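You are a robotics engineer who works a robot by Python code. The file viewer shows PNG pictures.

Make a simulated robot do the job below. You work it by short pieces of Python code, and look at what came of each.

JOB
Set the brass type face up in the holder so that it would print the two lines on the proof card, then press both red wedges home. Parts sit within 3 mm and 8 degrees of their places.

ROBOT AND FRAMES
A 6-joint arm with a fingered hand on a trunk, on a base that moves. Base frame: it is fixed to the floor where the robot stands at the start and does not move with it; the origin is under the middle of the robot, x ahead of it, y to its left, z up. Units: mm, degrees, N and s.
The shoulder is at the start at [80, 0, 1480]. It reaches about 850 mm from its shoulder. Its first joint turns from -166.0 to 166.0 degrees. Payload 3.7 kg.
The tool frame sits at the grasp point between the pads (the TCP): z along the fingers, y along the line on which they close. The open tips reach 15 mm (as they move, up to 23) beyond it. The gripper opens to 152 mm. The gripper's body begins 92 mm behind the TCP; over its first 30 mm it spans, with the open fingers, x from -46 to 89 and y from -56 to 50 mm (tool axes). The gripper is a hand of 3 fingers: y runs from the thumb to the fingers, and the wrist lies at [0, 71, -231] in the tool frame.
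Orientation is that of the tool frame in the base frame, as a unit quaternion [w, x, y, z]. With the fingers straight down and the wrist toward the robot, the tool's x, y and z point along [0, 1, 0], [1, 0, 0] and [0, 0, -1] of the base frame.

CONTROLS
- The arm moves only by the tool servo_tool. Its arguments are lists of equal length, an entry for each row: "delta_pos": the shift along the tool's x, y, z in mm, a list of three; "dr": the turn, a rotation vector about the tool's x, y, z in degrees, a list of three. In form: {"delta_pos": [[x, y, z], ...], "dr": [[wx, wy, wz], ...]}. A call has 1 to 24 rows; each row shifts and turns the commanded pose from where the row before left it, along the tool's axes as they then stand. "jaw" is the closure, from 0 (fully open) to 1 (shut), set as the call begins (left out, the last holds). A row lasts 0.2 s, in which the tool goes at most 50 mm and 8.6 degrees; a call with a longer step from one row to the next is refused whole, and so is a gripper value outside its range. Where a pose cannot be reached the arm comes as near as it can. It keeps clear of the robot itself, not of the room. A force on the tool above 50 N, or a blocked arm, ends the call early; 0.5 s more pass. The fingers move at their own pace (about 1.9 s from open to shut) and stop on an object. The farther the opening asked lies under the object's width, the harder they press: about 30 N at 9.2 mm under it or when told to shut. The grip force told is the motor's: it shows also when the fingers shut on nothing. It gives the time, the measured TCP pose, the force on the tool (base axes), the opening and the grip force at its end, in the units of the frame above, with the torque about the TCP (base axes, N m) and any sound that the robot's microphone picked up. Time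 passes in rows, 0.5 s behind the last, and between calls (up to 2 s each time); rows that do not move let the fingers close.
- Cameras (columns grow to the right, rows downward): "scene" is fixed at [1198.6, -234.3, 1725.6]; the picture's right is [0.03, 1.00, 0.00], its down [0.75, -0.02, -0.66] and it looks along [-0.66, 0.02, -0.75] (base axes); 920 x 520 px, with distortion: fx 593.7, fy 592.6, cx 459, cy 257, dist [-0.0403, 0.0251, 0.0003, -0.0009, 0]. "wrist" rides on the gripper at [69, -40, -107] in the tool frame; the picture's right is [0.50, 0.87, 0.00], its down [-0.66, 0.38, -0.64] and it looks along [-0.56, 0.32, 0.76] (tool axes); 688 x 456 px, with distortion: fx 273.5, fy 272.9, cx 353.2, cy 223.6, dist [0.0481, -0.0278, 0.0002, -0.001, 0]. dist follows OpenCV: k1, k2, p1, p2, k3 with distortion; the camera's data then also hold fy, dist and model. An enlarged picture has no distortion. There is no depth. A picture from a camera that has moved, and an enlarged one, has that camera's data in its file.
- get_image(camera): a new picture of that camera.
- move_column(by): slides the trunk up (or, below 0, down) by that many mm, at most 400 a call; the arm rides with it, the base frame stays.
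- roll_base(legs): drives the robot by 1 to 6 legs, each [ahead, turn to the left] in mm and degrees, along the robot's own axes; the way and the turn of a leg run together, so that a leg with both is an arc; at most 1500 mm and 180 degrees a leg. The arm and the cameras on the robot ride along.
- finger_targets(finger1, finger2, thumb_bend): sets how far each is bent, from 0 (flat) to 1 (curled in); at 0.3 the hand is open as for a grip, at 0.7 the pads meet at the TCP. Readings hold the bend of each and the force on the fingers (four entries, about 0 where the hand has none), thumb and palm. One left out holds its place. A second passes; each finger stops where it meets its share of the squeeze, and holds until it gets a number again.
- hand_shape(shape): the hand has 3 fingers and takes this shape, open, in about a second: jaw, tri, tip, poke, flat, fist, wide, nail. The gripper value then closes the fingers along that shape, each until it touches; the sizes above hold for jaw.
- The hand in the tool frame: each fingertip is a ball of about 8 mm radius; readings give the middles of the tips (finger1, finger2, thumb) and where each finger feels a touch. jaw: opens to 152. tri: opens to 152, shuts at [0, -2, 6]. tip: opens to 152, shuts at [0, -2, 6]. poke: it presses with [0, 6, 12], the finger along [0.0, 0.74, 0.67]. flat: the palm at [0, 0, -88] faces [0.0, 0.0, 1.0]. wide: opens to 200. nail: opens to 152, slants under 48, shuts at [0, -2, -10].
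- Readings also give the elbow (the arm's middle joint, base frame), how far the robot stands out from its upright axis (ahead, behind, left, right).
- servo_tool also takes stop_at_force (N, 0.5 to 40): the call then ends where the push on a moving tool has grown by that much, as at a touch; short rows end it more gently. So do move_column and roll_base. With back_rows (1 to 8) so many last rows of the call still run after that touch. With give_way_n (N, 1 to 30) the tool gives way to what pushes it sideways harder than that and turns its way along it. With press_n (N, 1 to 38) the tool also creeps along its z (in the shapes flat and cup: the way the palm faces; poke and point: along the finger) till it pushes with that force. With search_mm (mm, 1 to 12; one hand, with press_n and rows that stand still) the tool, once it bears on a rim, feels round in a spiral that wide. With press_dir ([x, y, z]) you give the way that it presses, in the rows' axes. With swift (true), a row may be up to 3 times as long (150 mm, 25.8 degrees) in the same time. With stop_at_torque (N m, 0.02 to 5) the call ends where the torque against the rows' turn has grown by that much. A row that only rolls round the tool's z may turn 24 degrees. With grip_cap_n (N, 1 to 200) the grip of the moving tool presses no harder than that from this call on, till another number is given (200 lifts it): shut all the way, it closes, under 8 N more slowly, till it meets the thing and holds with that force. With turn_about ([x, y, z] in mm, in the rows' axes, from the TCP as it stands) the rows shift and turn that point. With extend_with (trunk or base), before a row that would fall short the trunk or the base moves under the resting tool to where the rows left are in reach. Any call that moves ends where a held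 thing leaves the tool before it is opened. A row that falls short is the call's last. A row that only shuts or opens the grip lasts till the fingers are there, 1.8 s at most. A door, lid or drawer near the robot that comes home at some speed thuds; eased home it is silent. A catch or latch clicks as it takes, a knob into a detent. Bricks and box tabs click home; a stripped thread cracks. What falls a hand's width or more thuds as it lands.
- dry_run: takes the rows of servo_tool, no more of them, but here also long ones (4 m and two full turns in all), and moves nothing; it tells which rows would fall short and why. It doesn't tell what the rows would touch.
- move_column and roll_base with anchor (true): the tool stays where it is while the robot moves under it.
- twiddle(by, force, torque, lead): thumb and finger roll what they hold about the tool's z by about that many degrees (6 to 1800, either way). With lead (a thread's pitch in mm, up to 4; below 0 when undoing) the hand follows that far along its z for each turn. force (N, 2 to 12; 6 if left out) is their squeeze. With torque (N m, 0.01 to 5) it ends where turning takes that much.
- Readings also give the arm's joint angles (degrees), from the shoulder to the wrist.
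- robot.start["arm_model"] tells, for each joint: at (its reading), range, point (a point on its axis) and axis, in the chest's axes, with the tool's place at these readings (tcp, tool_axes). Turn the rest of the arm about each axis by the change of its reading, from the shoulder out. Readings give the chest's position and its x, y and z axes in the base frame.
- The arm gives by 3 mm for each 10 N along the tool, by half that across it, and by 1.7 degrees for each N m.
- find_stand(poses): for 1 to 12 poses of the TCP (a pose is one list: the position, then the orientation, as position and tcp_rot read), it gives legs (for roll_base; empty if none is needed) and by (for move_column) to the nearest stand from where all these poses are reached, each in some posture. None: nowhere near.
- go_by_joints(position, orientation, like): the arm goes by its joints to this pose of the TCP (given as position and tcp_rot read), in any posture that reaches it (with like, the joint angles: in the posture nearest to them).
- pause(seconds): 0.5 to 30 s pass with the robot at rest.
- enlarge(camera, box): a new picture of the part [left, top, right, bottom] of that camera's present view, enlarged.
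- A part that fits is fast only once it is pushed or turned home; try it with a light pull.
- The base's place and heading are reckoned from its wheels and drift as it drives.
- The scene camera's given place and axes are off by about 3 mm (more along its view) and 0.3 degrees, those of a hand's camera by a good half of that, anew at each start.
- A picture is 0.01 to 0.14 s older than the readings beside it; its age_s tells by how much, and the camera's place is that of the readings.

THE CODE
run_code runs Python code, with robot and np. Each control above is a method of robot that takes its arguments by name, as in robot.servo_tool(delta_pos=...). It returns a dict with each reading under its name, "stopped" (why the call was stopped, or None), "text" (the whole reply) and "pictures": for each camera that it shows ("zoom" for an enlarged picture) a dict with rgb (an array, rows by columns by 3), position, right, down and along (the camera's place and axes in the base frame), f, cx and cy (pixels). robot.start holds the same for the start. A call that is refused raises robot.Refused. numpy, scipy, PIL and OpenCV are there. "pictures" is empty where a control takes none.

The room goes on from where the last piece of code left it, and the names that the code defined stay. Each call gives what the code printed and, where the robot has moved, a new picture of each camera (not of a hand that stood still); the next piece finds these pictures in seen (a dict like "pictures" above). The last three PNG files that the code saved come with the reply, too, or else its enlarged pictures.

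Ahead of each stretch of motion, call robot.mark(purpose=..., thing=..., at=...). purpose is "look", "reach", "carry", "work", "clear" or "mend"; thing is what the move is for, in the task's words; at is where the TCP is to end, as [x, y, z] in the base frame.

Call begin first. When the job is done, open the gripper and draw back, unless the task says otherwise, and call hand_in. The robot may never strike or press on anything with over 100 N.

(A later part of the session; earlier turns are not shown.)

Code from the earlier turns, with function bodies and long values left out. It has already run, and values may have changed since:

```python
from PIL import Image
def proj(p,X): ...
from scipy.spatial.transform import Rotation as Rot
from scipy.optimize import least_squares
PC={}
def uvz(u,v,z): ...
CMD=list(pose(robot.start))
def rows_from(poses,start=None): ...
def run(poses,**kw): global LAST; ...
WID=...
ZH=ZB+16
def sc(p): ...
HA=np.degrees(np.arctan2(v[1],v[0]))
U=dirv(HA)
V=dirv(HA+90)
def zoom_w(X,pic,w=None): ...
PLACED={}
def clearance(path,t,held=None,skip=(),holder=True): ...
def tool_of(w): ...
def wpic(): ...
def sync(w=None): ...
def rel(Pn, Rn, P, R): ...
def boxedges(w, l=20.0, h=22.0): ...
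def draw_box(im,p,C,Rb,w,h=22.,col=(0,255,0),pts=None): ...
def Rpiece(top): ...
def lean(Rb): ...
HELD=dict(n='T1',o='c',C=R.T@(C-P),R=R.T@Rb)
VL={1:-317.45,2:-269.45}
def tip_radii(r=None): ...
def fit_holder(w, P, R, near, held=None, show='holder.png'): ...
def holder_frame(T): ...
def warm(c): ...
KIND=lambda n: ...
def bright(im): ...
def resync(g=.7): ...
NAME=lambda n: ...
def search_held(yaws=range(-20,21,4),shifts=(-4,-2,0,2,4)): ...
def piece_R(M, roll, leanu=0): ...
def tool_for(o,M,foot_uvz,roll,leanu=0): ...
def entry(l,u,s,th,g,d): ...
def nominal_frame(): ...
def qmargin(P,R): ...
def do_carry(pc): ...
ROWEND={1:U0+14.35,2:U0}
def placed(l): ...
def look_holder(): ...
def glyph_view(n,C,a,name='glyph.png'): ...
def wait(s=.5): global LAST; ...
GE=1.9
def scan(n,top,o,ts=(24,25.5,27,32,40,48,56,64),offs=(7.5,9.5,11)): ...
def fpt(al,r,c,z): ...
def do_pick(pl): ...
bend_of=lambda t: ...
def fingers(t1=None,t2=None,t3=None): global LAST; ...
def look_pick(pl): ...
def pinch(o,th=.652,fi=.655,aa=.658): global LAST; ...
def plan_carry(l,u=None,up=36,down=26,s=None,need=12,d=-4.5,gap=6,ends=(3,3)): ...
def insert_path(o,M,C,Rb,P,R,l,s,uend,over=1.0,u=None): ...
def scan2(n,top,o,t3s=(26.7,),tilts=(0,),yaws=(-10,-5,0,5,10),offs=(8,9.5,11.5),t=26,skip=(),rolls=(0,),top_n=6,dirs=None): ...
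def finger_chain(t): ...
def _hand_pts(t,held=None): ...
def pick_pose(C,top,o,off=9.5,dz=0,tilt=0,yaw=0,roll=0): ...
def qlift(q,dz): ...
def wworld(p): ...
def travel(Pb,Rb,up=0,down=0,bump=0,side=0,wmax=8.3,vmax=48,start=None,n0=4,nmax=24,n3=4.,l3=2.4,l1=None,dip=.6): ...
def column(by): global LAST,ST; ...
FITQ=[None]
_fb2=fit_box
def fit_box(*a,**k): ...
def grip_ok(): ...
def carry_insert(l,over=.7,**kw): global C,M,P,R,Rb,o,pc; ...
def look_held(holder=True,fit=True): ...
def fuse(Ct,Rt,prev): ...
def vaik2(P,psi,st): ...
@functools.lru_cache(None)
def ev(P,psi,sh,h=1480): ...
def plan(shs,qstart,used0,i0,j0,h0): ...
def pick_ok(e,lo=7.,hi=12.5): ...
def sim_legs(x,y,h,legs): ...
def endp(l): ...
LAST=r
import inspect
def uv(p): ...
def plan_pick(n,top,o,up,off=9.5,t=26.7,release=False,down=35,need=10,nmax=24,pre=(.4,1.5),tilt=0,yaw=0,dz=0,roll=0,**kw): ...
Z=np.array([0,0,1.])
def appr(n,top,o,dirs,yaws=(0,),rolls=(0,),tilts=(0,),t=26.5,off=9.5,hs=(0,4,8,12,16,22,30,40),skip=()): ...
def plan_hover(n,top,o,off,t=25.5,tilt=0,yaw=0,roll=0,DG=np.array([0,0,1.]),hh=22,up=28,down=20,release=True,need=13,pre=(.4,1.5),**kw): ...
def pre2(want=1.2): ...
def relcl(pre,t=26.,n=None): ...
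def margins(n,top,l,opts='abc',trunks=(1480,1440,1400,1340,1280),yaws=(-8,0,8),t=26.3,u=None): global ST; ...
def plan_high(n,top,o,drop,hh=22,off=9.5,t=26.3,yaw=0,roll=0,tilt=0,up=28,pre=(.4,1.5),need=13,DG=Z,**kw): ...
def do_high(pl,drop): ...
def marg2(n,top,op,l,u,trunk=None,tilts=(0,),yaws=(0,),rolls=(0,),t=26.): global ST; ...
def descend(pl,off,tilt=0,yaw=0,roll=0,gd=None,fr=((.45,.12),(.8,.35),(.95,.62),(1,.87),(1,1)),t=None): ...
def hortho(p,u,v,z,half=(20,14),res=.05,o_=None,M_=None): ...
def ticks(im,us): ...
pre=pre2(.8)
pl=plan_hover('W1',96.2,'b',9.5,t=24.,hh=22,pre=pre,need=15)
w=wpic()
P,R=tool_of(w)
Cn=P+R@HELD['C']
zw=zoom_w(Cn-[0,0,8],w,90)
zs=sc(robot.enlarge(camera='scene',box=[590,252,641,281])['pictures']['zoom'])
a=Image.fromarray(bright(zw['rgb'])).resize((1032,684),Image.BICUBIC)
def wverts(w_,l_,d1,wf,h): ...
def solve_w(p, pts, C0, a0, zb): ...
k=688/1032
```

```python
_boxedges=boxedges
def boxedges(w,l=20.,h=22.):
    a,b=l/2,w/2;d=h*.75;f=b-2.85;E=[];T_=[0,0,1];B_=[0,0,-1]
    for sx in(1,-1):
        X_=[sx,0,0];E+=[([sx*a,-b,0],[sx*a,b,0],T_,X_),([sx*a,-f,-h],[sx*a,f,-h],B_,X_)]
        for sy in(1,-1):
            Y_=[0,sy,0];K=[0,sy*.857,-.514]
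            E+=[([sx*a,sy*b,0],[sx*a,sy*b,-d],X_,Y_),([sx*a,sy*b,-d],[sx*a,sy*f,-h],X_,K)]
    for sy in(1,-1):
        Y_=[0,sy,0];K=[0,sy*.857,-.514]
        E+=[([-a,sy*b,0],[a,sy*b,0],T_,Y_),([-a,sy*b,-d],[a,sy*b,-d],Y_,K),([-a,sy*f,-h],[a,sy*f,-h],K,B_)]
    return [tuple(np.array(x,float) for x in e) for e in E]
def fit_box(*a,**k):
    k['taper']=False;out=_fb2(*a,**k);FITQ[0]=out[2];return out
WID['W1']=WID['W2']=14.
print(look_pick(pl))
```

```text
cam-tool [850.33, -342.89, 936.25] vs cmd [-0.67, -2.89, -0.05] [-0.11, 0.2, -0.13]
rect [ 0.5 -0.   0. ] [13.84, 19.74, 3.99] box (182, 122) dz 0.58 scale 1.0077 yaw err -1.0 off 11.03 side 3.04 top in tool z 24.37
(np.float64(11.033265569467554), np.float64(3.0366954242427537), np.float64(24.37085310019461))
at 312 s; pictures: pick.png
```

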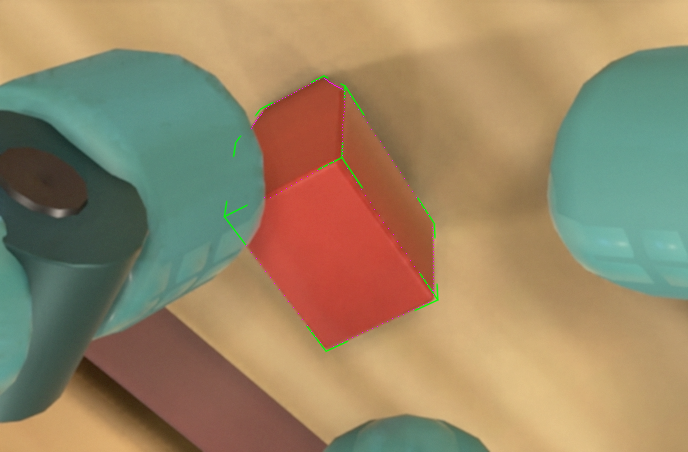

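```python
e=descend(pl,9.3,0,0,0,gd=3.7,fr=((.45,.12),(.85,.35),(1,.65),(1,.9),(1,1)),t=26.3);print(e,pick_ok(e))
```

```text
[(175, 'holder'), (173, 'holder'), (172, 'holder'), (170, 'holder'), (170, 'holder')]
t 313.3 P [ 851.4 -338.1  914. ] err [-1.  -1.5 -0.4] rot err [0.19, 0.41, 0.17] psi 124.7 F [-0.5, -0.3, 0.3] w 36.6 g 0.1 q [-14.7, 35.4, 0.0, 66.2, -35.5, -83.8, -116.6] stop None
[0.0, 0.0, 0.1, 0.1, 0.0, 0.1] [26.6 27.  25.7]
cam-tool [852.05, -337.8, 914.37] vs cmd [-0.36, -1.18, -0.06] [0.19, 0.38, 0.28]
rect [0.8 0.7 0. ] [13.78, 19.78, 4.75] box (194, 142) dz 0.85 scale 1.01 yaw err -0.3 off 9.02 side -1.23 top in tool z 2.31
(np.float64(9.01967483352561), np.float64(-1.231498156422124), np.float64(2.3134559736729443)) True
at 313 s; pictures: scene, wrist, pick.png
```

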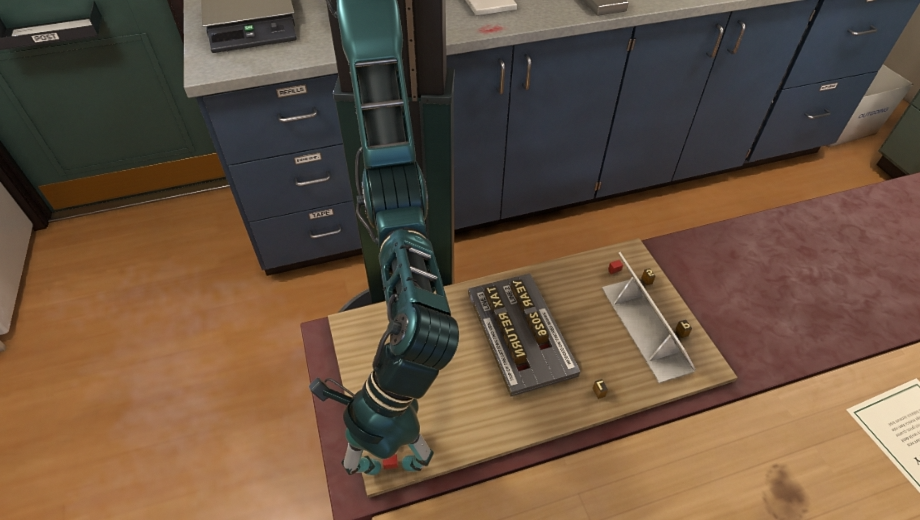

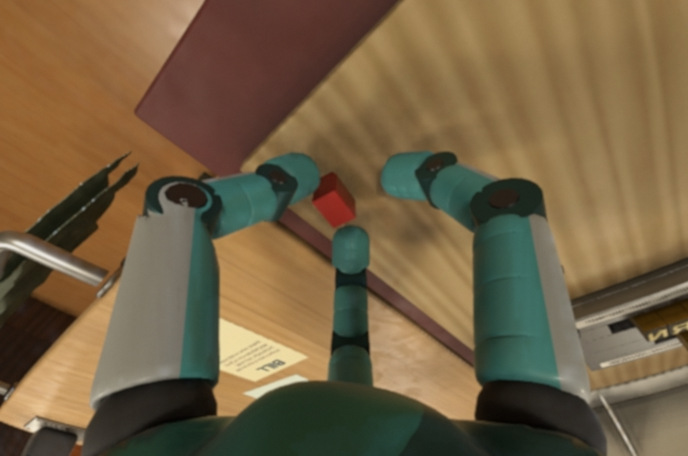

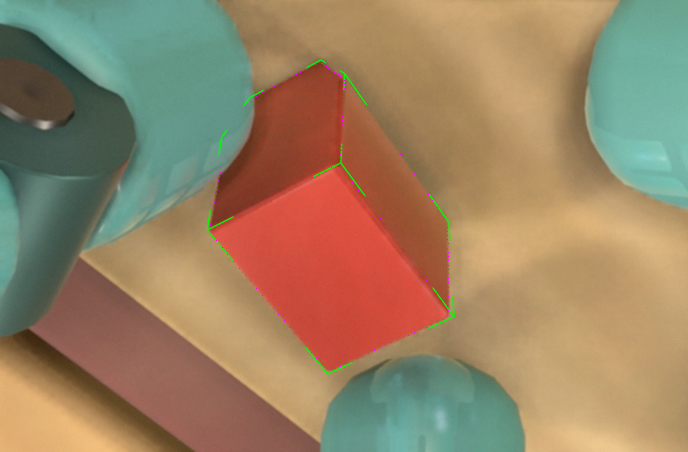

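```python
pinch('b',th=.654,fi=.659);C,Rb,P,R=search_held()
if grip_ok() and HELD['C'][2]<4:
    o,M=nominal_frame();robot.mark(purpose='carry',thing=NAME('W1'),at=(o+M@[663,VL[1],923]).round().tolist())
    r=column(95);print(r['finger forces'])
    pc=plan_carry(1,u=657.5,up=0,ends=(1,3),need=14);print(pc['s'])
```

```text
t 314.5 bend [0.61, 0.64, 0.66] forces [0.1, 6.8, 0.0, 0.0, 6.8, 0.0] tips [[23.1, 13.2, 5.9], [-15.6, 8.9, 6.5], [-0.1, -19.4, 7.0]] [26.6 18.  19.4] touch [None, [-13.5, 4.4, 7.3], [-2.9, -13.1, 6.7]] g 6.9 F [0.4, 1.5, 0.2] None
fit (140, 110) in hand [-6.4 -3.1  2.2] [ 859.  -336.7  912.7] lean ([-0.8, 1.7], np.float64(95.2)) turned 0.8
t 316.2 P [ 850.8 -338.  1008.1] err [-1.6 -1.4 -1.3] rot err [0.19, 0.41, 0.17] psi 124.7 F [0.4, 0.0, 1.5] w 23.5 g 6.9 q [-14.7, 35.3, 0.0, 66.3, -35.6, -83.8, -116.6] stop None
[249.8, -357.3, 1479.1]
[0.0, 7.0, 0.0, 0.0, 6.9, 0.0]
sides [(-1, np.float64(12.5)), (1, np.float64(14.5))] upright 16.3
bump,side (0, 0) clear 16
rows 22 swift True maxrot 11.9 maxtilt 35 q6min -106.8 q7 -114.0 66.0 q4min 53.0
. . . . . . . . . . . . . . . . . . 16N 8N 6N 4N
every row is in reach
-1
at 316 s; pictures: scene, wrist, tips.png
```

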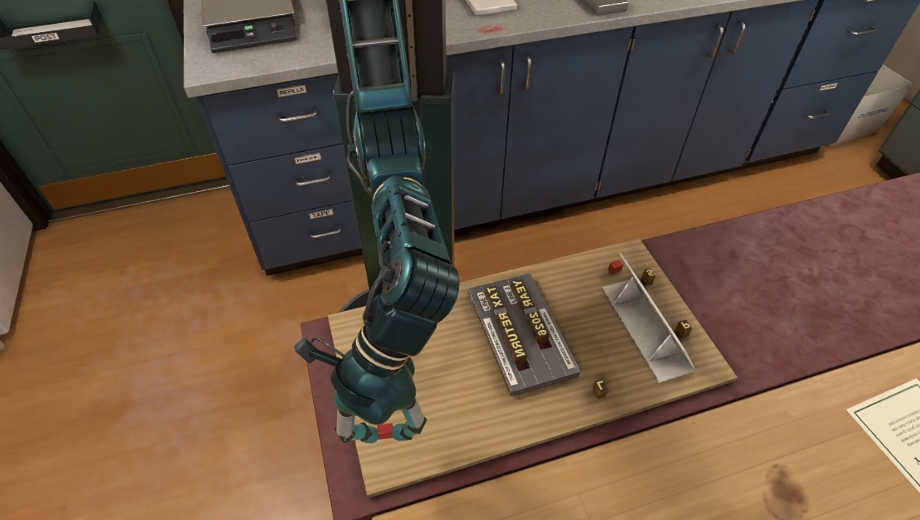

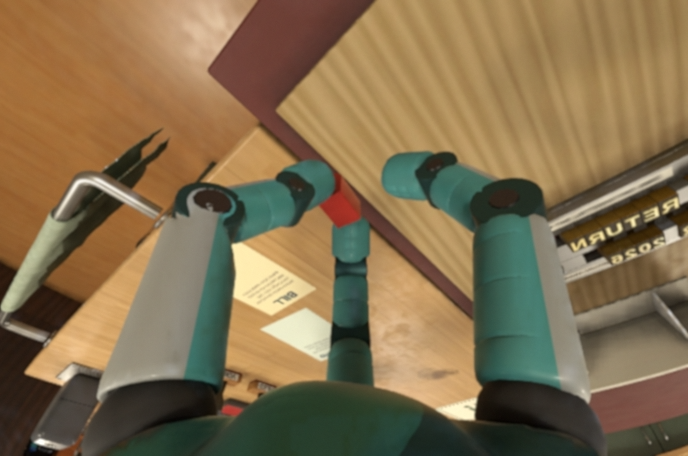

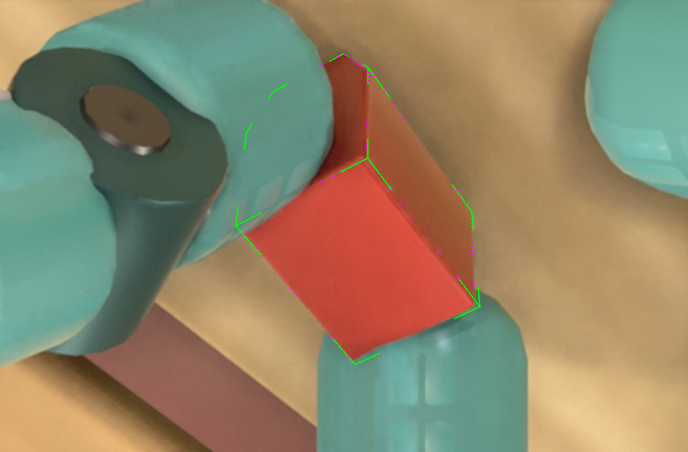

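```python
if pc['ok'] and min(pc['cl'])>=3:
    c0=HELD['C'].copy();o,M,C,Rb,P,R=do_carry(pc);print(FITQ,HELD['C']-c0)
```

```text
t 321.1 P [ 723.7 -134.4  935.1] err [ 0.4  0.8 -1.3] rot err [0.08, -0.05, -0.32] psi -45.2 F [0.5, -0.2, -0.2] w 23.5 g 5.9 q [-23.9, 32.5, 0.0, 53.7, 42.6, -102.3, 66.2] stop None
[0.0, 6.6, 0.0, 0.0, 6.6, 0.1] [26.6 18.  18. ]
cam-tool [723.02, -134.44, 936.3] vs cmd [-0.25, 0.77, -0.12] [0.11, -0.02, -0.33]
holder [-1.37, -0.44, 0.58, 0.27, -0.0, 0.06] n 432 inl 337 mad 0.16
fit (140, 101) raw [-6.8 -3.1  2.3] in hand [-6.6 -3.2  2. ] top uvz [658.65, -318.22, 933.24] foot [659.68, -315.63, 913.44] lean,yaw ([2.9, 7.4], np.float64(-90.48))
[(140, 101)] [-0.2 -0.1 -0.2]
at 321 s; pictures: scene, wrist, tips.png
```

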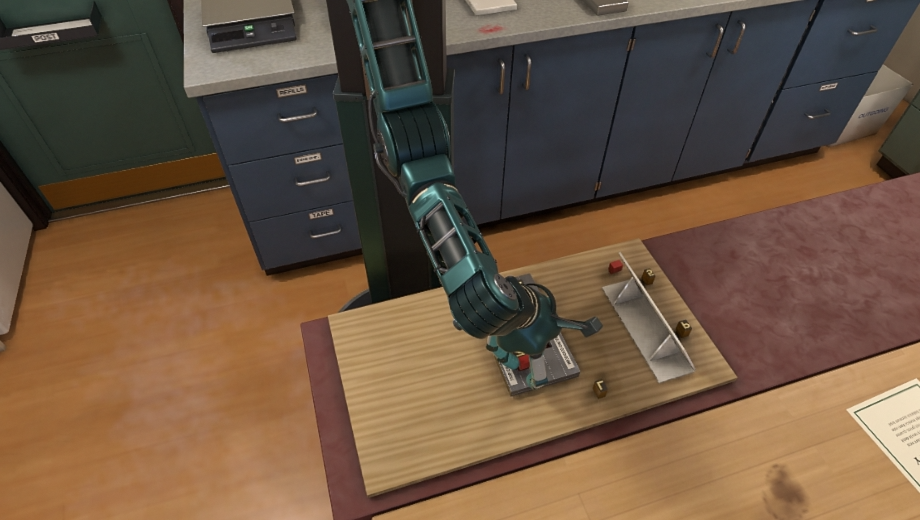

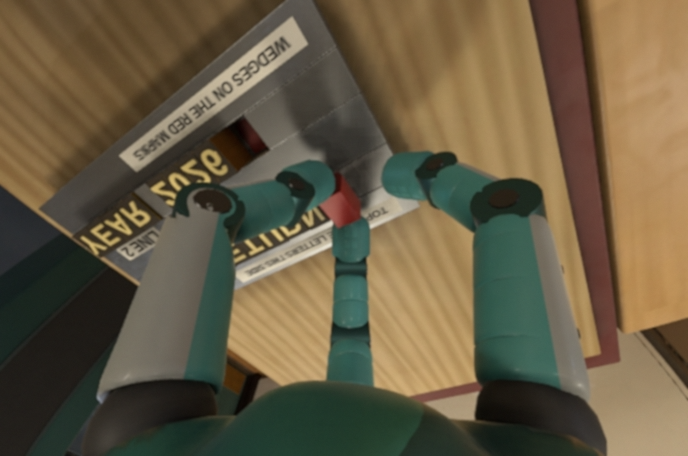

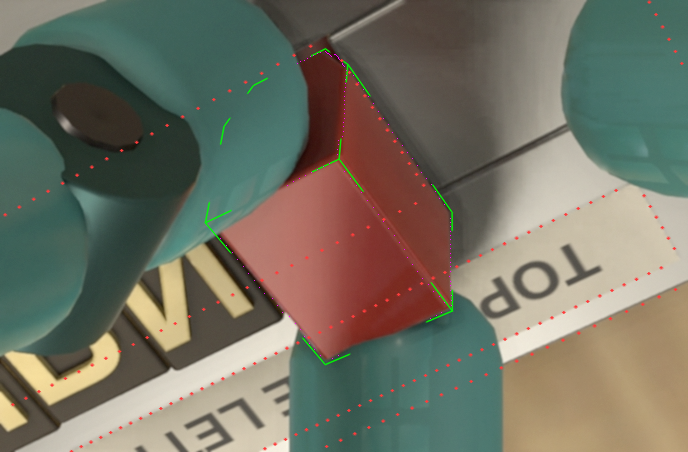

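```python
def wedge_path(l,s,ue,keep=1.0):
    global Rb
    la=lean(M.T@Rb)[0][0]
    for sg in (1,-1):
        Rn=Rot.from_rotvec(np.radians(sg*(la-np.clip(la,-keep,keep)))*M[:,1]).as_matrix()@Rb
        if abs(lean(M.T@Rn)[0][0])<=abs(la)+1e-6: break
    Rb=Rn;HELD['R']=R.T@Rb
    foot=M.T@(C+Rb@[0,0,-20]-o);th=float(np.clip(-s*lean(M.T@Rb)[0][1],8,9.5));d0=ZH-(foot[2]-10*np.sin(np.radians(th)))
    Pt,Rt=tool_for(o,M,[ue,VL[l],900],0);low=min((M.T@(Pt+Rt@np.array(t)-o))[2] for t in LAST['fingertips'])-8.3
    zf=max(ZH-10+1.2,900+ZH+1.2-low);hi=20*np.sin(np.radians(th));u=ue+.5
    seq=[(entry(l,foot[0]+(u-foot[0])*.45,s,th,GE,min(d0+.7,-2.8)),s*th),(entry(l,foot[0]+(u-foot[0])*.9,s,th,GE,-2.2),s*th),(entry(l,u,s,th,GE,-1.1),s*th),(entry(l,u,s,th,GE,.4),s*th)]
    seq+=[(entry(l,u,s,th,GE-.3,hi-1.2),s*th),(entry(l,u,s,th,.3,hi-.7),s*th),(entry(l,u,s,th,-.3,hi),s*th),(entry(l,u-.2,s,th-1,-.1,hi+1.5),s*(th-1))]
    seq+=[(entry(l,ue,s,4.5,.3,min(5.3,ZH-zf-.6)),s*4.5),([ue,VL[l],min(zf+.5,903)],s*1.5),([ue,VL[l],zf],0)]
    path=[rel(*tool_for(o,M,f,ro),P,R) for f,ro in seq]
    print('lean',lean(M.T@Rb),'zf',round(zf,1),'qmargin',round(min(qmargin(*p) for p in path),1));return path
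path=wedge_path(1,-1,654.4)
r=run(path,stop_at_force=6);print(r['finger forces'],np.round(tip_radii(),1),r['text'].split('\n')[-1])
o,M,C,Rb,P,R=look_held();look_holder()
```

```text
lean ([1.0, 7.4], np.float64(-90.73)) zf 903.4 qmargin 11.9
t 323.8 P [ 718.  -134.7  925.7] err [-0.9  0.5 -0.7] rot err [-0.11, -0.4, -0.18] psi -44.5 F [0.3, 1.7, 0.6] w 23.8 g 6.5 q [-27.6, 33.4, 0.0, 52.0, 36.0, -100.6, 69.3] stop None
[0.1, 6.4, 0.0, 0.0, 7.2, 0.0] [26.6 18.  18. ] stops so far: 1
cam-tool [718.59, -133.61, 925.93] vs cmd [-0.31, 1.57, -0.49] [-0.02, -0.31, -0.19]
holder [-1.6, 0.77, 0.23, 0.02, -0.02, 0.11] n 396 inl 292 mad 0.21
fit (132, 89) raw [-7.3 -3.4  3.2] in hand [-6.7 -3.7  2.2] top uvz [654.17, -317.49, 923.15] foot [655.87, -319.07, 903.29] lean,yaw ([4.7, -4.7], np.float64(-87.98))
at 324 s; pictures: scene, wrist, tips.png, holder.png
```

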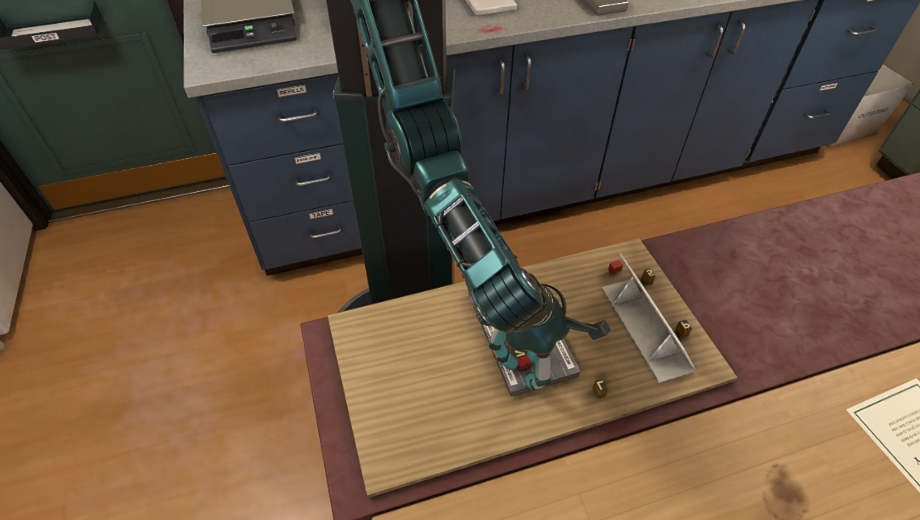

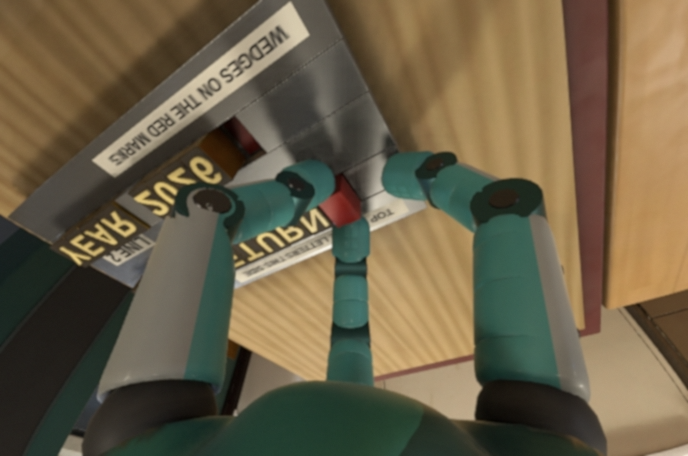

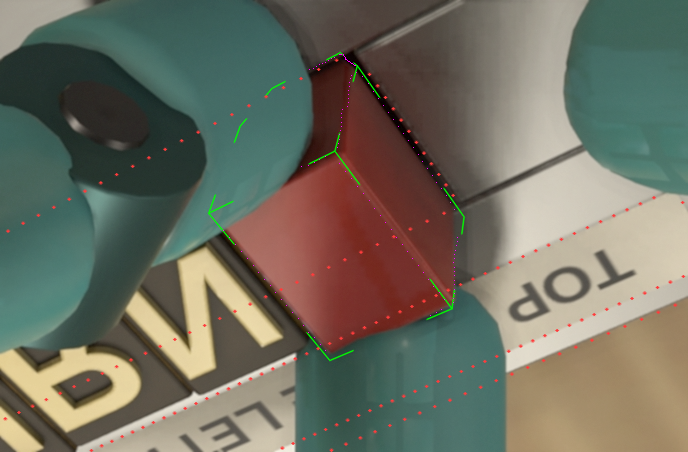

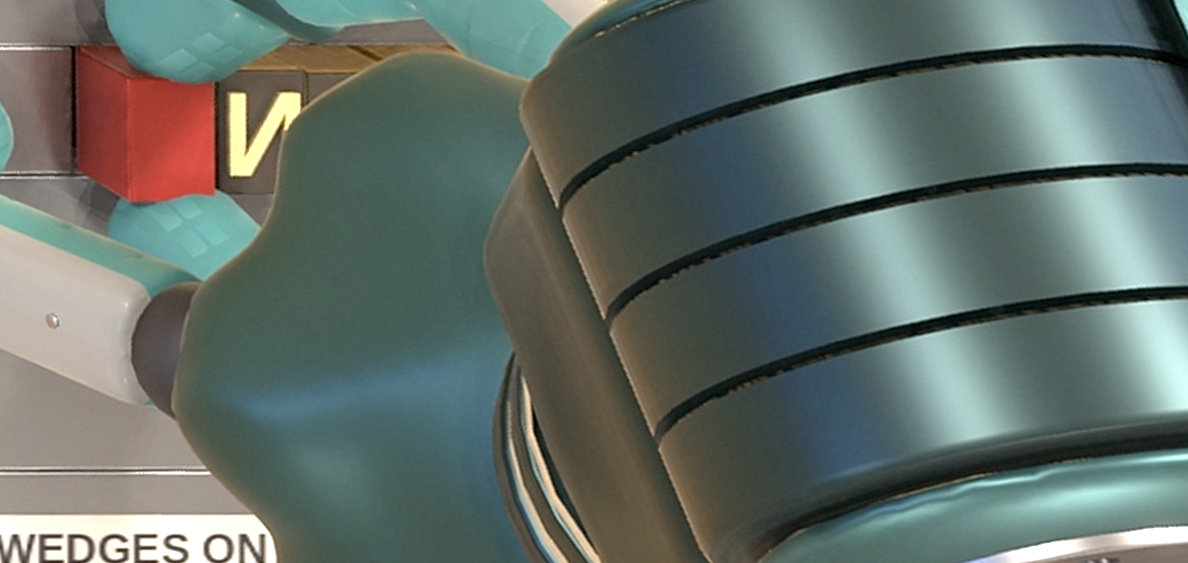

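```python
def over_wedge(l,uw,ztip=935.,dv0=0.,t=26.5,tilt=0.):
    # poses that bring the idle fingertip (finger1) above the wedge, hand upright
    Pt,Rt=pick_pose(o+M@[uw,VL[l],920],np.degrees(np.arctan2(M[1,0],M[0,0]))-90,'b',0,0,tilt)
    tip=fpt(30,t,0,6.);Pt=o+M@[uw,VL[l],ztip]-Rt@tip;Pc,Rc=rel(Pt,Rt,P,R);P0=CMD[0];d=Pc-P0;top=max(d[2],16.5)
    rv=Rot.from_matrix(Rc@CMD[1].T).as_rotvec();out=[]
    for fx,z,fv in((0,.4,.3),(0,1.8,1),(0,8,1),(.12,top-2,.9),(.45,top,.6),(.8,top,.2),(.96,(top+d[2])/2,0),(1,d[2],0)):
        out.append((P0+d*[fx,fx,0]+z*Z+dv0*fv*V,Rot.from_rotvec(rv*fx).as_matrix()@CMD[1]))
    return out,Pt,Rt
PLACED['W1']=(uvz(654.5,VL[1],920),HA-90)
path,Pt,Rt=over_wedge(1,655.2,dv0=float(np.clip(VL[1]-(M.T@(P-o))[1],-2,2)))
o0,M0=nominal_frame();cv=lambda p,r:(o0+M0@(M.T@(p-CMD[0]+P-o)),M0@M.T@r)
print(clearance([cv(*p) for p in path],26.5),[round(qmargin(*p)) for p in path])
print('pressed',clearance([cv(path[-1][0]-z*Z,path[-1][1]) for z in (8,10,12)],26.5,skip=('W1',)))
dp,dr=rows_from(path);txt=robot.dry_run(delta_pos=dp,dr=dr)['text'];print(txt[:200])
```

```text
[(3, 'holder'), (3, 'W1'), (5, 'W1'), (9, 'N'), (11, 'R1'), (7, 'W1'), (7, 'W1'), (6, 'W1')] [14, 14, 13, 11, 9, 7, 7, 7]
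pressed [(4, 'N'), (3, 'N'), (2, 'N')]
every row is in reach
fingertips at the last pose, as now bent (base frame): [[712.0, -137.0, 936.0], [682.0, -162.0, 935.0], [674.0, -131.0, 935.0]]
at 324 s; pictures: scene, wrist
```

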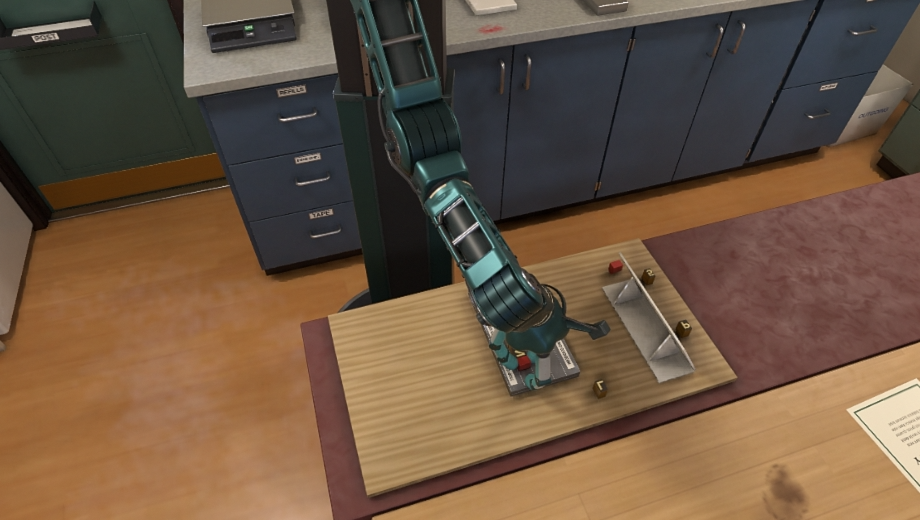

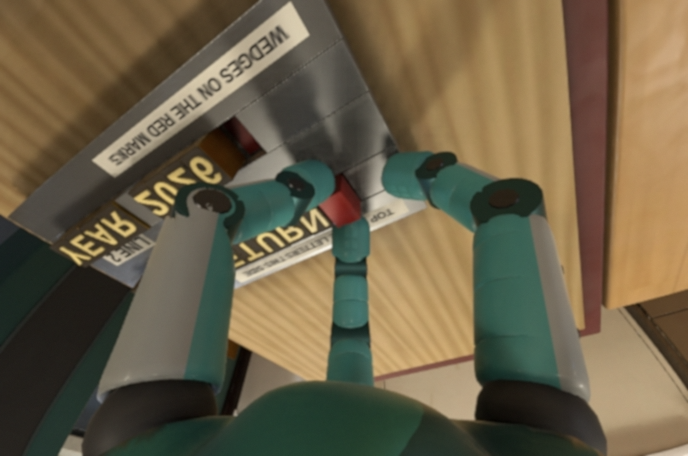

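```python
robot.mark(purpose='work',thing=NAME('W1'),at=(Pt-[0,0,10]).round().tolist())
r=run(path,jaw=round((84-26.5)/75.4,3));print(r['text'])
def look_wedge(l,u):
    global o,M,P,R
    w,P,R=sync();T,x=fit_holder(w,P,R,o+M@[u-15,VL[l],915],None);o,M=holder_frame(T)
    print('tips',[(M.T@(P+R@np.array(t)-o)).round(1).tolist() for t in LAST['fingertips']])
    z=zoom_w(o+M@[u-6,VL[l],915],w,140);Image.fromarray(bright(z['rgb'])).save('tips.png');look_holder()
look_wedge(1,654.5)
```

```text
t 325.6 P [ 687.6 -144.4  942.8] err [ 0.6 -0.2  0.8] rot err [-0.15, 0.01, -0.2] psi -44.5 F [-0.1, -0.3, -0.7] w 36.2 g 0.0 q [-27.6, 25.9, 0.0, 68.3, 38.6, -108.0, 75.0] stop None
time: 325.6
position: [687.6, -144.4, 942.8]
tcp_rot: [0.0, 0.922, 0.387, -0.003]
force: [-0.1, -0.3, -0.7]
wrist_torque: [0.01, 0.01, -0.01]
gripper_width: 36.2
finger_force: 0.0
shape: jaw
bend: [0.6, 0.6, 0.6]
finger forces: [0.1, 0.0, 0.0, 0.0, 0.0, 0.0]
fingertips: [[23.1, 13.2, 5.9], [-23.7, 12.7, 6.2], [-0.4, -27.0, 5.8]]
joint angles: [-27.6, 25.9, 0.0, 68.3, 38.6, -108.0, 75.0]
elbow: [495.7, -295.5, 1186.9]
joints allow a turn about the tool's z of: [90.0, -10.0]
trunk travel left (down, up): [-840.0, 0.0]
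robot x, y, heading: [248.5, -360.9, -4.9]
stands out: [534.0, 268.0, 360.0, 304.0]
chest position: [249.8, -357.1, 1479.0]
chest axes: [[0.9964, -0.0853, -0.0002], [0.0853, 0.9964, -0.0002], [0.0002, 0.0001, 1.0]]
stops so far: 1
cam-tool [687.78, -143.78, 941.81] vs cmd [0.74, 0.39, -0.21] [-0.04, -0.06, -0.15]
holder [-0.94, -0.61, 0.37, 0.31, -0.17, 0.15] n 357 inl 300 mad 0.16
tips [[655.8, -317.2, 935.1], [615.0, -340.2, 935.2], [615.3, -294.1, 935.4]]
at 326 s; pictures: scene, wrist, tips.png, holder.png
```

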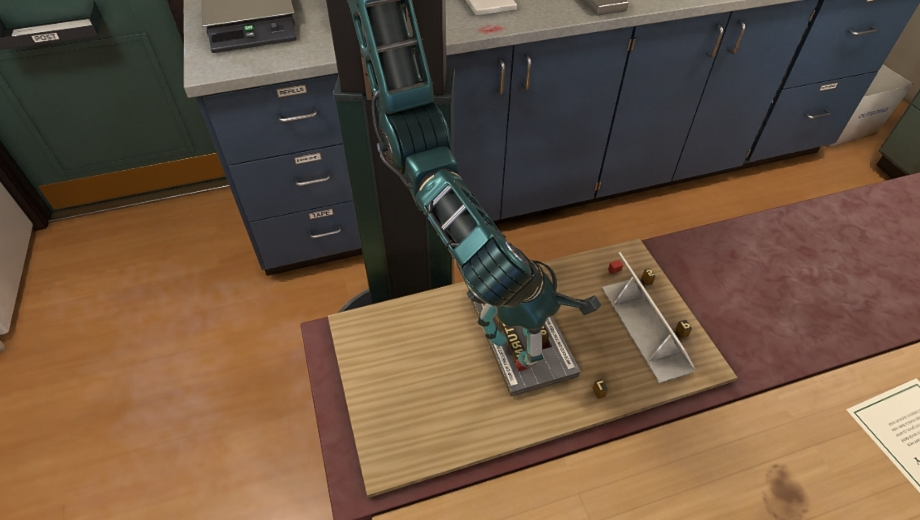

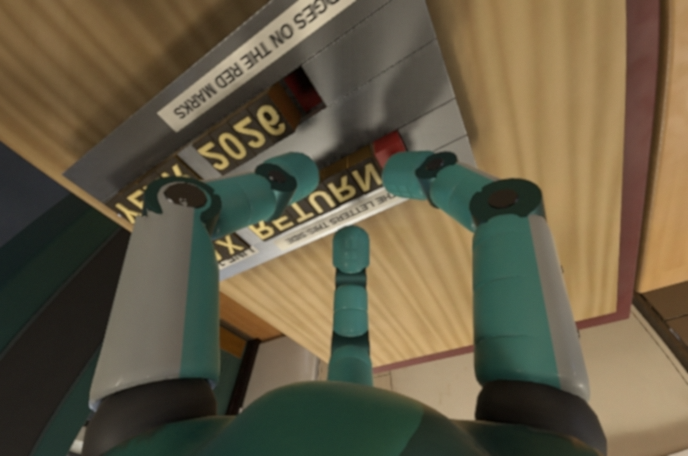

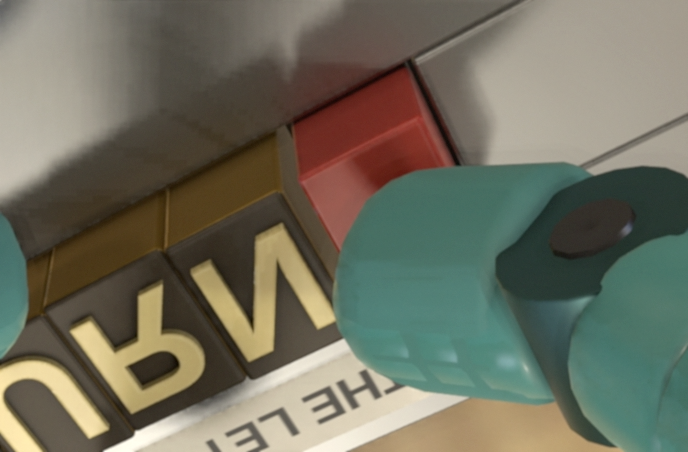

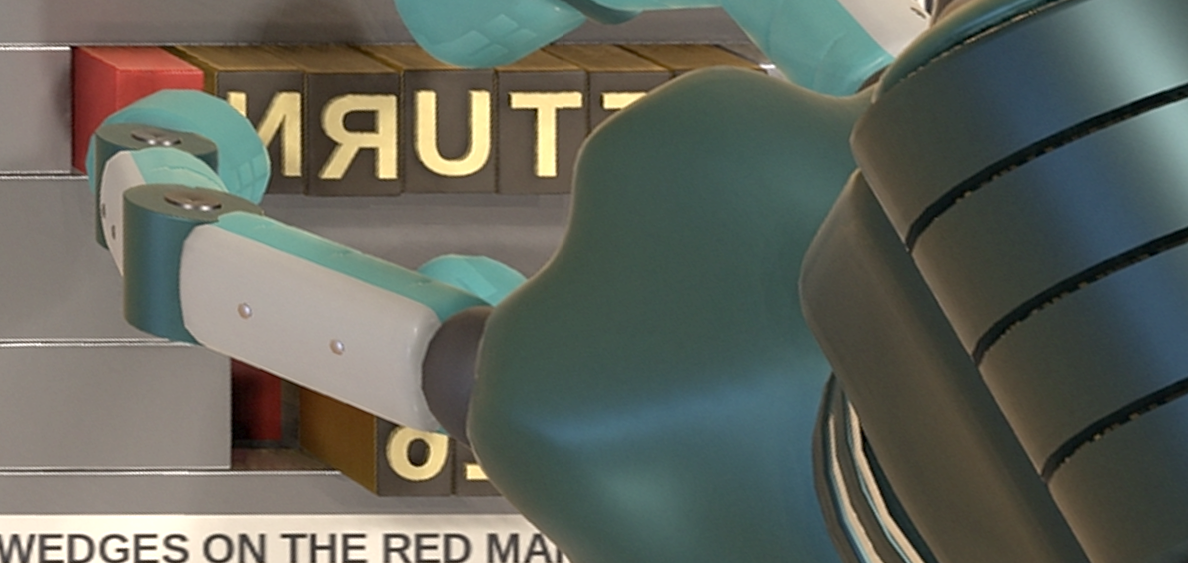

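```python
def wedge_pose(l,u,zs=(918,920)):
    w=wpic();z=zoom_w(o+M@[u,VL[l],914],w,140);res=[]
    for zz in zs:
        res.append(fit_box(z,o+M@[u,VL[l],zz],piece_R(M,0,0),14.,20,prior=(2,.7),kind='red',rngs=(8,5,3)))
    for C_,R_,q,pts in res: print('wedge',q,(M.T@(C_-o)).round(2),lean(M.T@R_))
HELD['sc']=1.;wedge_pose(1,655)
steps=[3.5,3,1.5]+[1.4]*10;zs=np.cumsum(steps);P0,R0_=CMD[0].copy(),CMD[1].copy()
path=[(P0-z*Z-.5*U*min(z/6,1),R0_) for z in zs]
r=run(path,stop_at_force=22);print(r['text'])
look_wedge(1,654.5)
```

```text
wedge (94, 89) [ 654.9 -317.6  919.6] ([-0.5, -2.2], np.float64(-90.33))
wedge (118, 80) [ 654.9 -317.1  921. ] ([-1.1, -4.8], np.float64(-91.04))
t 328.8 P [ 691.1 -143.   935.3] err [0. 0. 0.] rot err [0.0, 0.0, 0.0] psi -44.5 F [-1.8, -1.3, 7.8] w 34.7 g 0.1 q [-27.6, 25.3, 0.0, 68.0, 37.9, -105.6, 73.1] stop stopped in row 13: the force on the tool changed by as much as was asked; the commanded pose now lies on the row's line, as far along as the tool got
time: 328.8
position: [691.1, -143.0, 935.3]
tcp_rot: [0.0, 0.922, 0.387, 0.016]
force: [-1.8, -1.3, 7.8]
wrist_torque: [0.03, -0.19, -0.04]
gripper_width: 34.7
finger_force: 0.1
shape: jaw
bend: [0.6, 0.6, 0.6]
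finger forces: [8.2, 0.1, 0.0, 0.0, 0.1, 0.1]
fingertips: [[22.6, 12.7, 7.3], [-23.7, 12.7, 6.2], [-0.4, -27.0, 5.8]]
touch: [[21.7, 14.2, 17.5], -, -]
joint angles: [-27.6, 25.3, 0.0, 68.0, 37.9, -105.6, 73.1]
elbow: [490.6, -295.0, 1186.5]
joints allow a turn about the tool's z of: [90.0, -20.0]
trunk travel left (down, up): [-840.0, 0.0]
robot x, y, heading: [248.4, -360.9, -4.9]
stands out: [529.0, 268.0, 360.0, 304.0]
chest position: [247.8, -358.5, 1480.2]
chest axes: [[0.9964, -0.0852, 0.0012], [0.0852, 0.9964, 0.0007], [-0.0012, -0.0006, 1.0]]
heard: snap
stops so far: 1
stopped in row 13: the force on the tool changed by as much as was asked; the commanded pose now lies on the row's line, as far along as the tool got
cam-tool [691.54, -142.66, 935.54] vs cmd [0.44, 0.34, 0.24] [-0.04, -0.06, -0.02]
holder [-0.98, -0.84, 0.57, 0.17, -0.11, 0.13] n 351 inl 287 mad 0.19
tips [[659.3, -316.8, 928.2], [619.2, -339.9, 928.0], [619.5, -293.9, 928.5]]
at 329 s; pictures: scene, wrist, tips.png, holder.png
```

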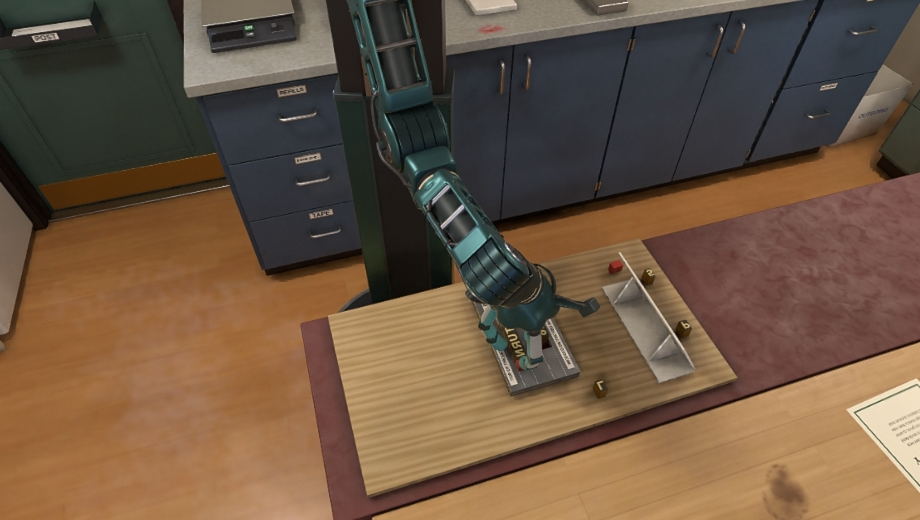

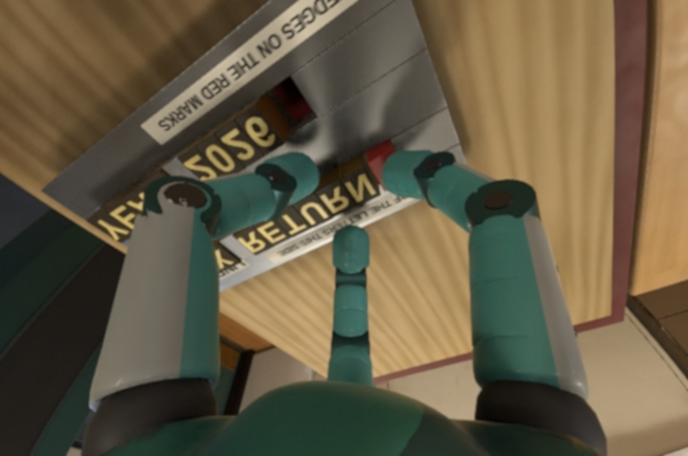

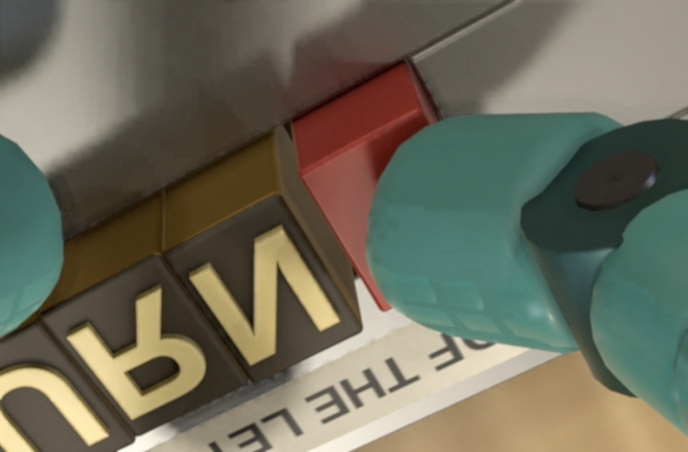

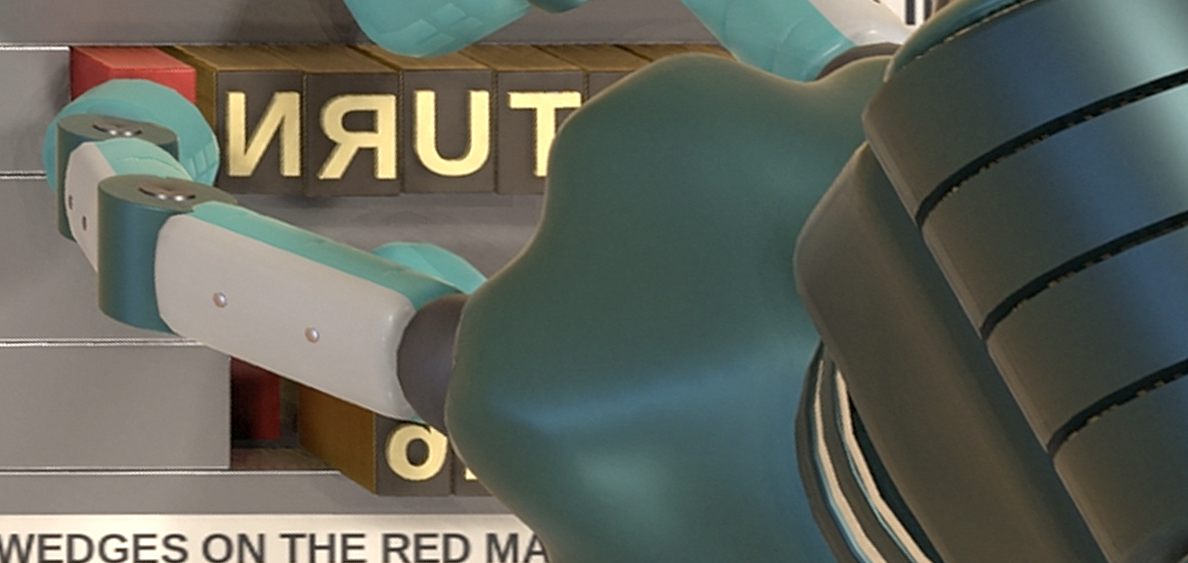

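```python
wedge_pose(1,655,zs=(917,919))
w=wpic();z=zoom_w(o+M@[650,VL[1],914],w,140)
Image.fromarray(np.hstack([ticks(bright(hortho(z,650,VL[1],zz,(16,15),.06)[0]),hortho(z,650,VL[1],zz,(16,15),.06)[1]) for zz in (908,918,920)])).save('marks.png')
PLACED['W1']=(uvz(655,VL[1],918),HA-90)
scan2('W2',110.9,'b',t3s=(26.,),t=26.,yaws=(-12,-8,-4,0),offs=(9.5,),rolls=(-3,0,3),top_n=6)
```

```text
wedge (86, 64) [ 655.2 -317.4  918.7] ([-0.3, -2.1], np.float64(-90.22))
wedge (108, 86) [ 655.5 -316.8  921.6] ([-1.2, -4.3], np.float64(-89.38))
W2 (10, 26.0, 0, 0, -4, 9.5, np.float64(14.9), [(10, 'card'), (10, 'card'), (11, 'card'), (10, 'card'), (10, 'card')])
W2 (9, 26.0, 0, -3, 0, 9.5, np.float64(16.0), [(9, 'card'), (10, 'card'), (12, 'card'), (10, 'card'), (10, 'card')])
W2 (10, 26.0, 0, 0, -8, 9.5, np.float64(14.0), [(10, 'n5'), (13, 'card'), (13, 'card'), (12, 'card'), (12, 'card')])
W2 (12, 26.0, 0, -3, -4, 9.5, np.float64(14.7), [(12, 'card'), (13, 'card'), (14, 'card'), (13, 'card'), (13, 'card')])
W2 (10, 26.0, 0, 0, -12, 9.5, np.float64(13.4), [(10, 'n5'), (12, 'card'), (14, 'card'), (15, 'card'), (15, 'card')])
W2 (7, 26.0, 0, 0, 0, 9.5, np.float64(16.0), [(7, 'card'), (7, 'card'), (8, 'card'), (7, 'card'), (7, 'card')])
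at 329 s; pictures: marks.png
```

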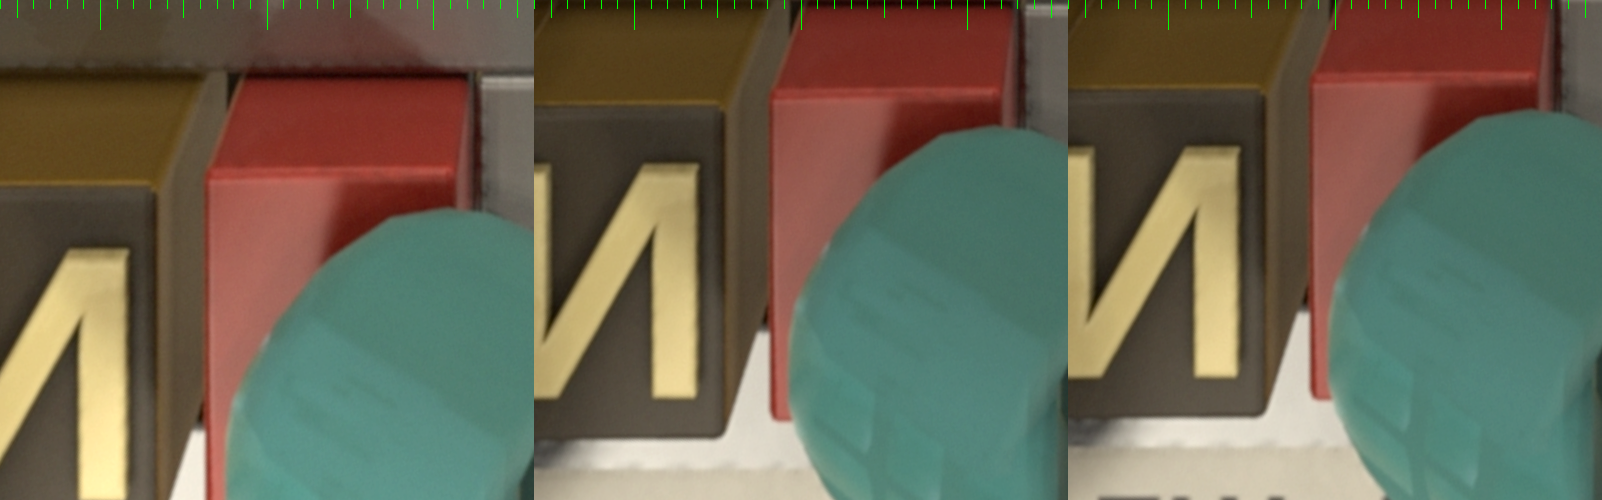

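```python
CMD[0]=P0-.5*U;CMD[0][2]=933.2;CMD[1]=R0_
_rs=resync;resync=lambda g=0:None
pl=plan_hover('W2',110.9,'b',9.5,t=26.3,yaw=-5,hh=22,release=False,up=30,down=26,need=15,DG=Z-.2*U)
resync=_rs
```

```text
bump,side (85, 0.35) clear -8
rows 24 swift True maxrot 15.5 maxtilt 41 q6min -111.5 q7 75.0 -64.0 q4min 53.0
11W1 . . . . . . . . . . . . . . 24ca 5ca -2ca 1ca 7ca 13ca 14ca 14ca 13W2
every row is in reach
at 329 s; pictures: scene, wrist
```

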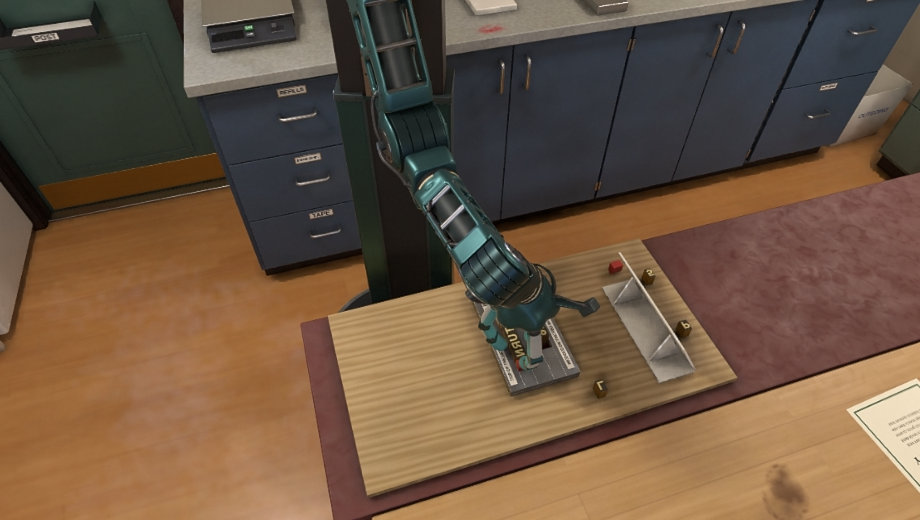

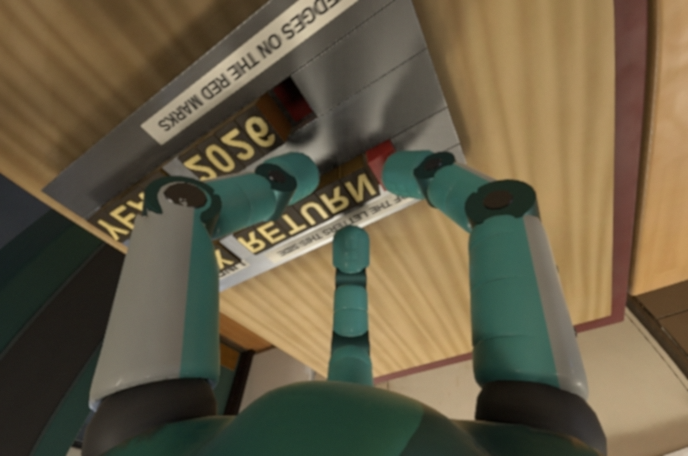

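```python
resync=lambda g=0:None
for dn,dg in ((70,Z-.2*U),(60,Z-.45*U)):
    pl=plan_hover('W2',110.9,'b',9.5,t=26.3,yaw=-5,hh=22,release=False,up=30,down=dn,need=11,DG=dg,n3=5.,l3=3.2)
    print([round(p[2]) for p,r in pl['path']])
resync=_rs
```

```text
bump,side (0, 0.35) clear -3
rows 22 swift True maxrot 18.2 maxtilt 30 q6min -111.5 q7 75.0 -64.0 q4min 53.0
11W1 . . 22N 23W1 . . . . . . . . . 6ca 9ca 10ca 17ca 7ca 3ca 10ca 13W2
every row is in reach
[944, 960, 962, 961, 963, 966, 971, 975, 980, 983, 987, 989, 993, 997, 1002, 1005, 1005, 998, 980, 960, 943, 936]
bump,side (40, 0) clear 6
rows 22 swift True maxrot 13.8 maxtilt 37 q6min -111.5 q7 75.0 -64.0 q4min 54.0
11W1 . . . . . . . . . 15ca 13ca 15ca 16ca 17ca 18ca 24ca 24ca 16ca 12ca 16ca 13W2
every row is in reach
[944, 960, 965, 970, 979, 989, 1000, 1010, 1018, 1023, 1025, 1024, 1020, 1014, 1007, 1001, 997, 989, 973, 956, 942, 936]
at 329 s; pictures: scene, wrist
```

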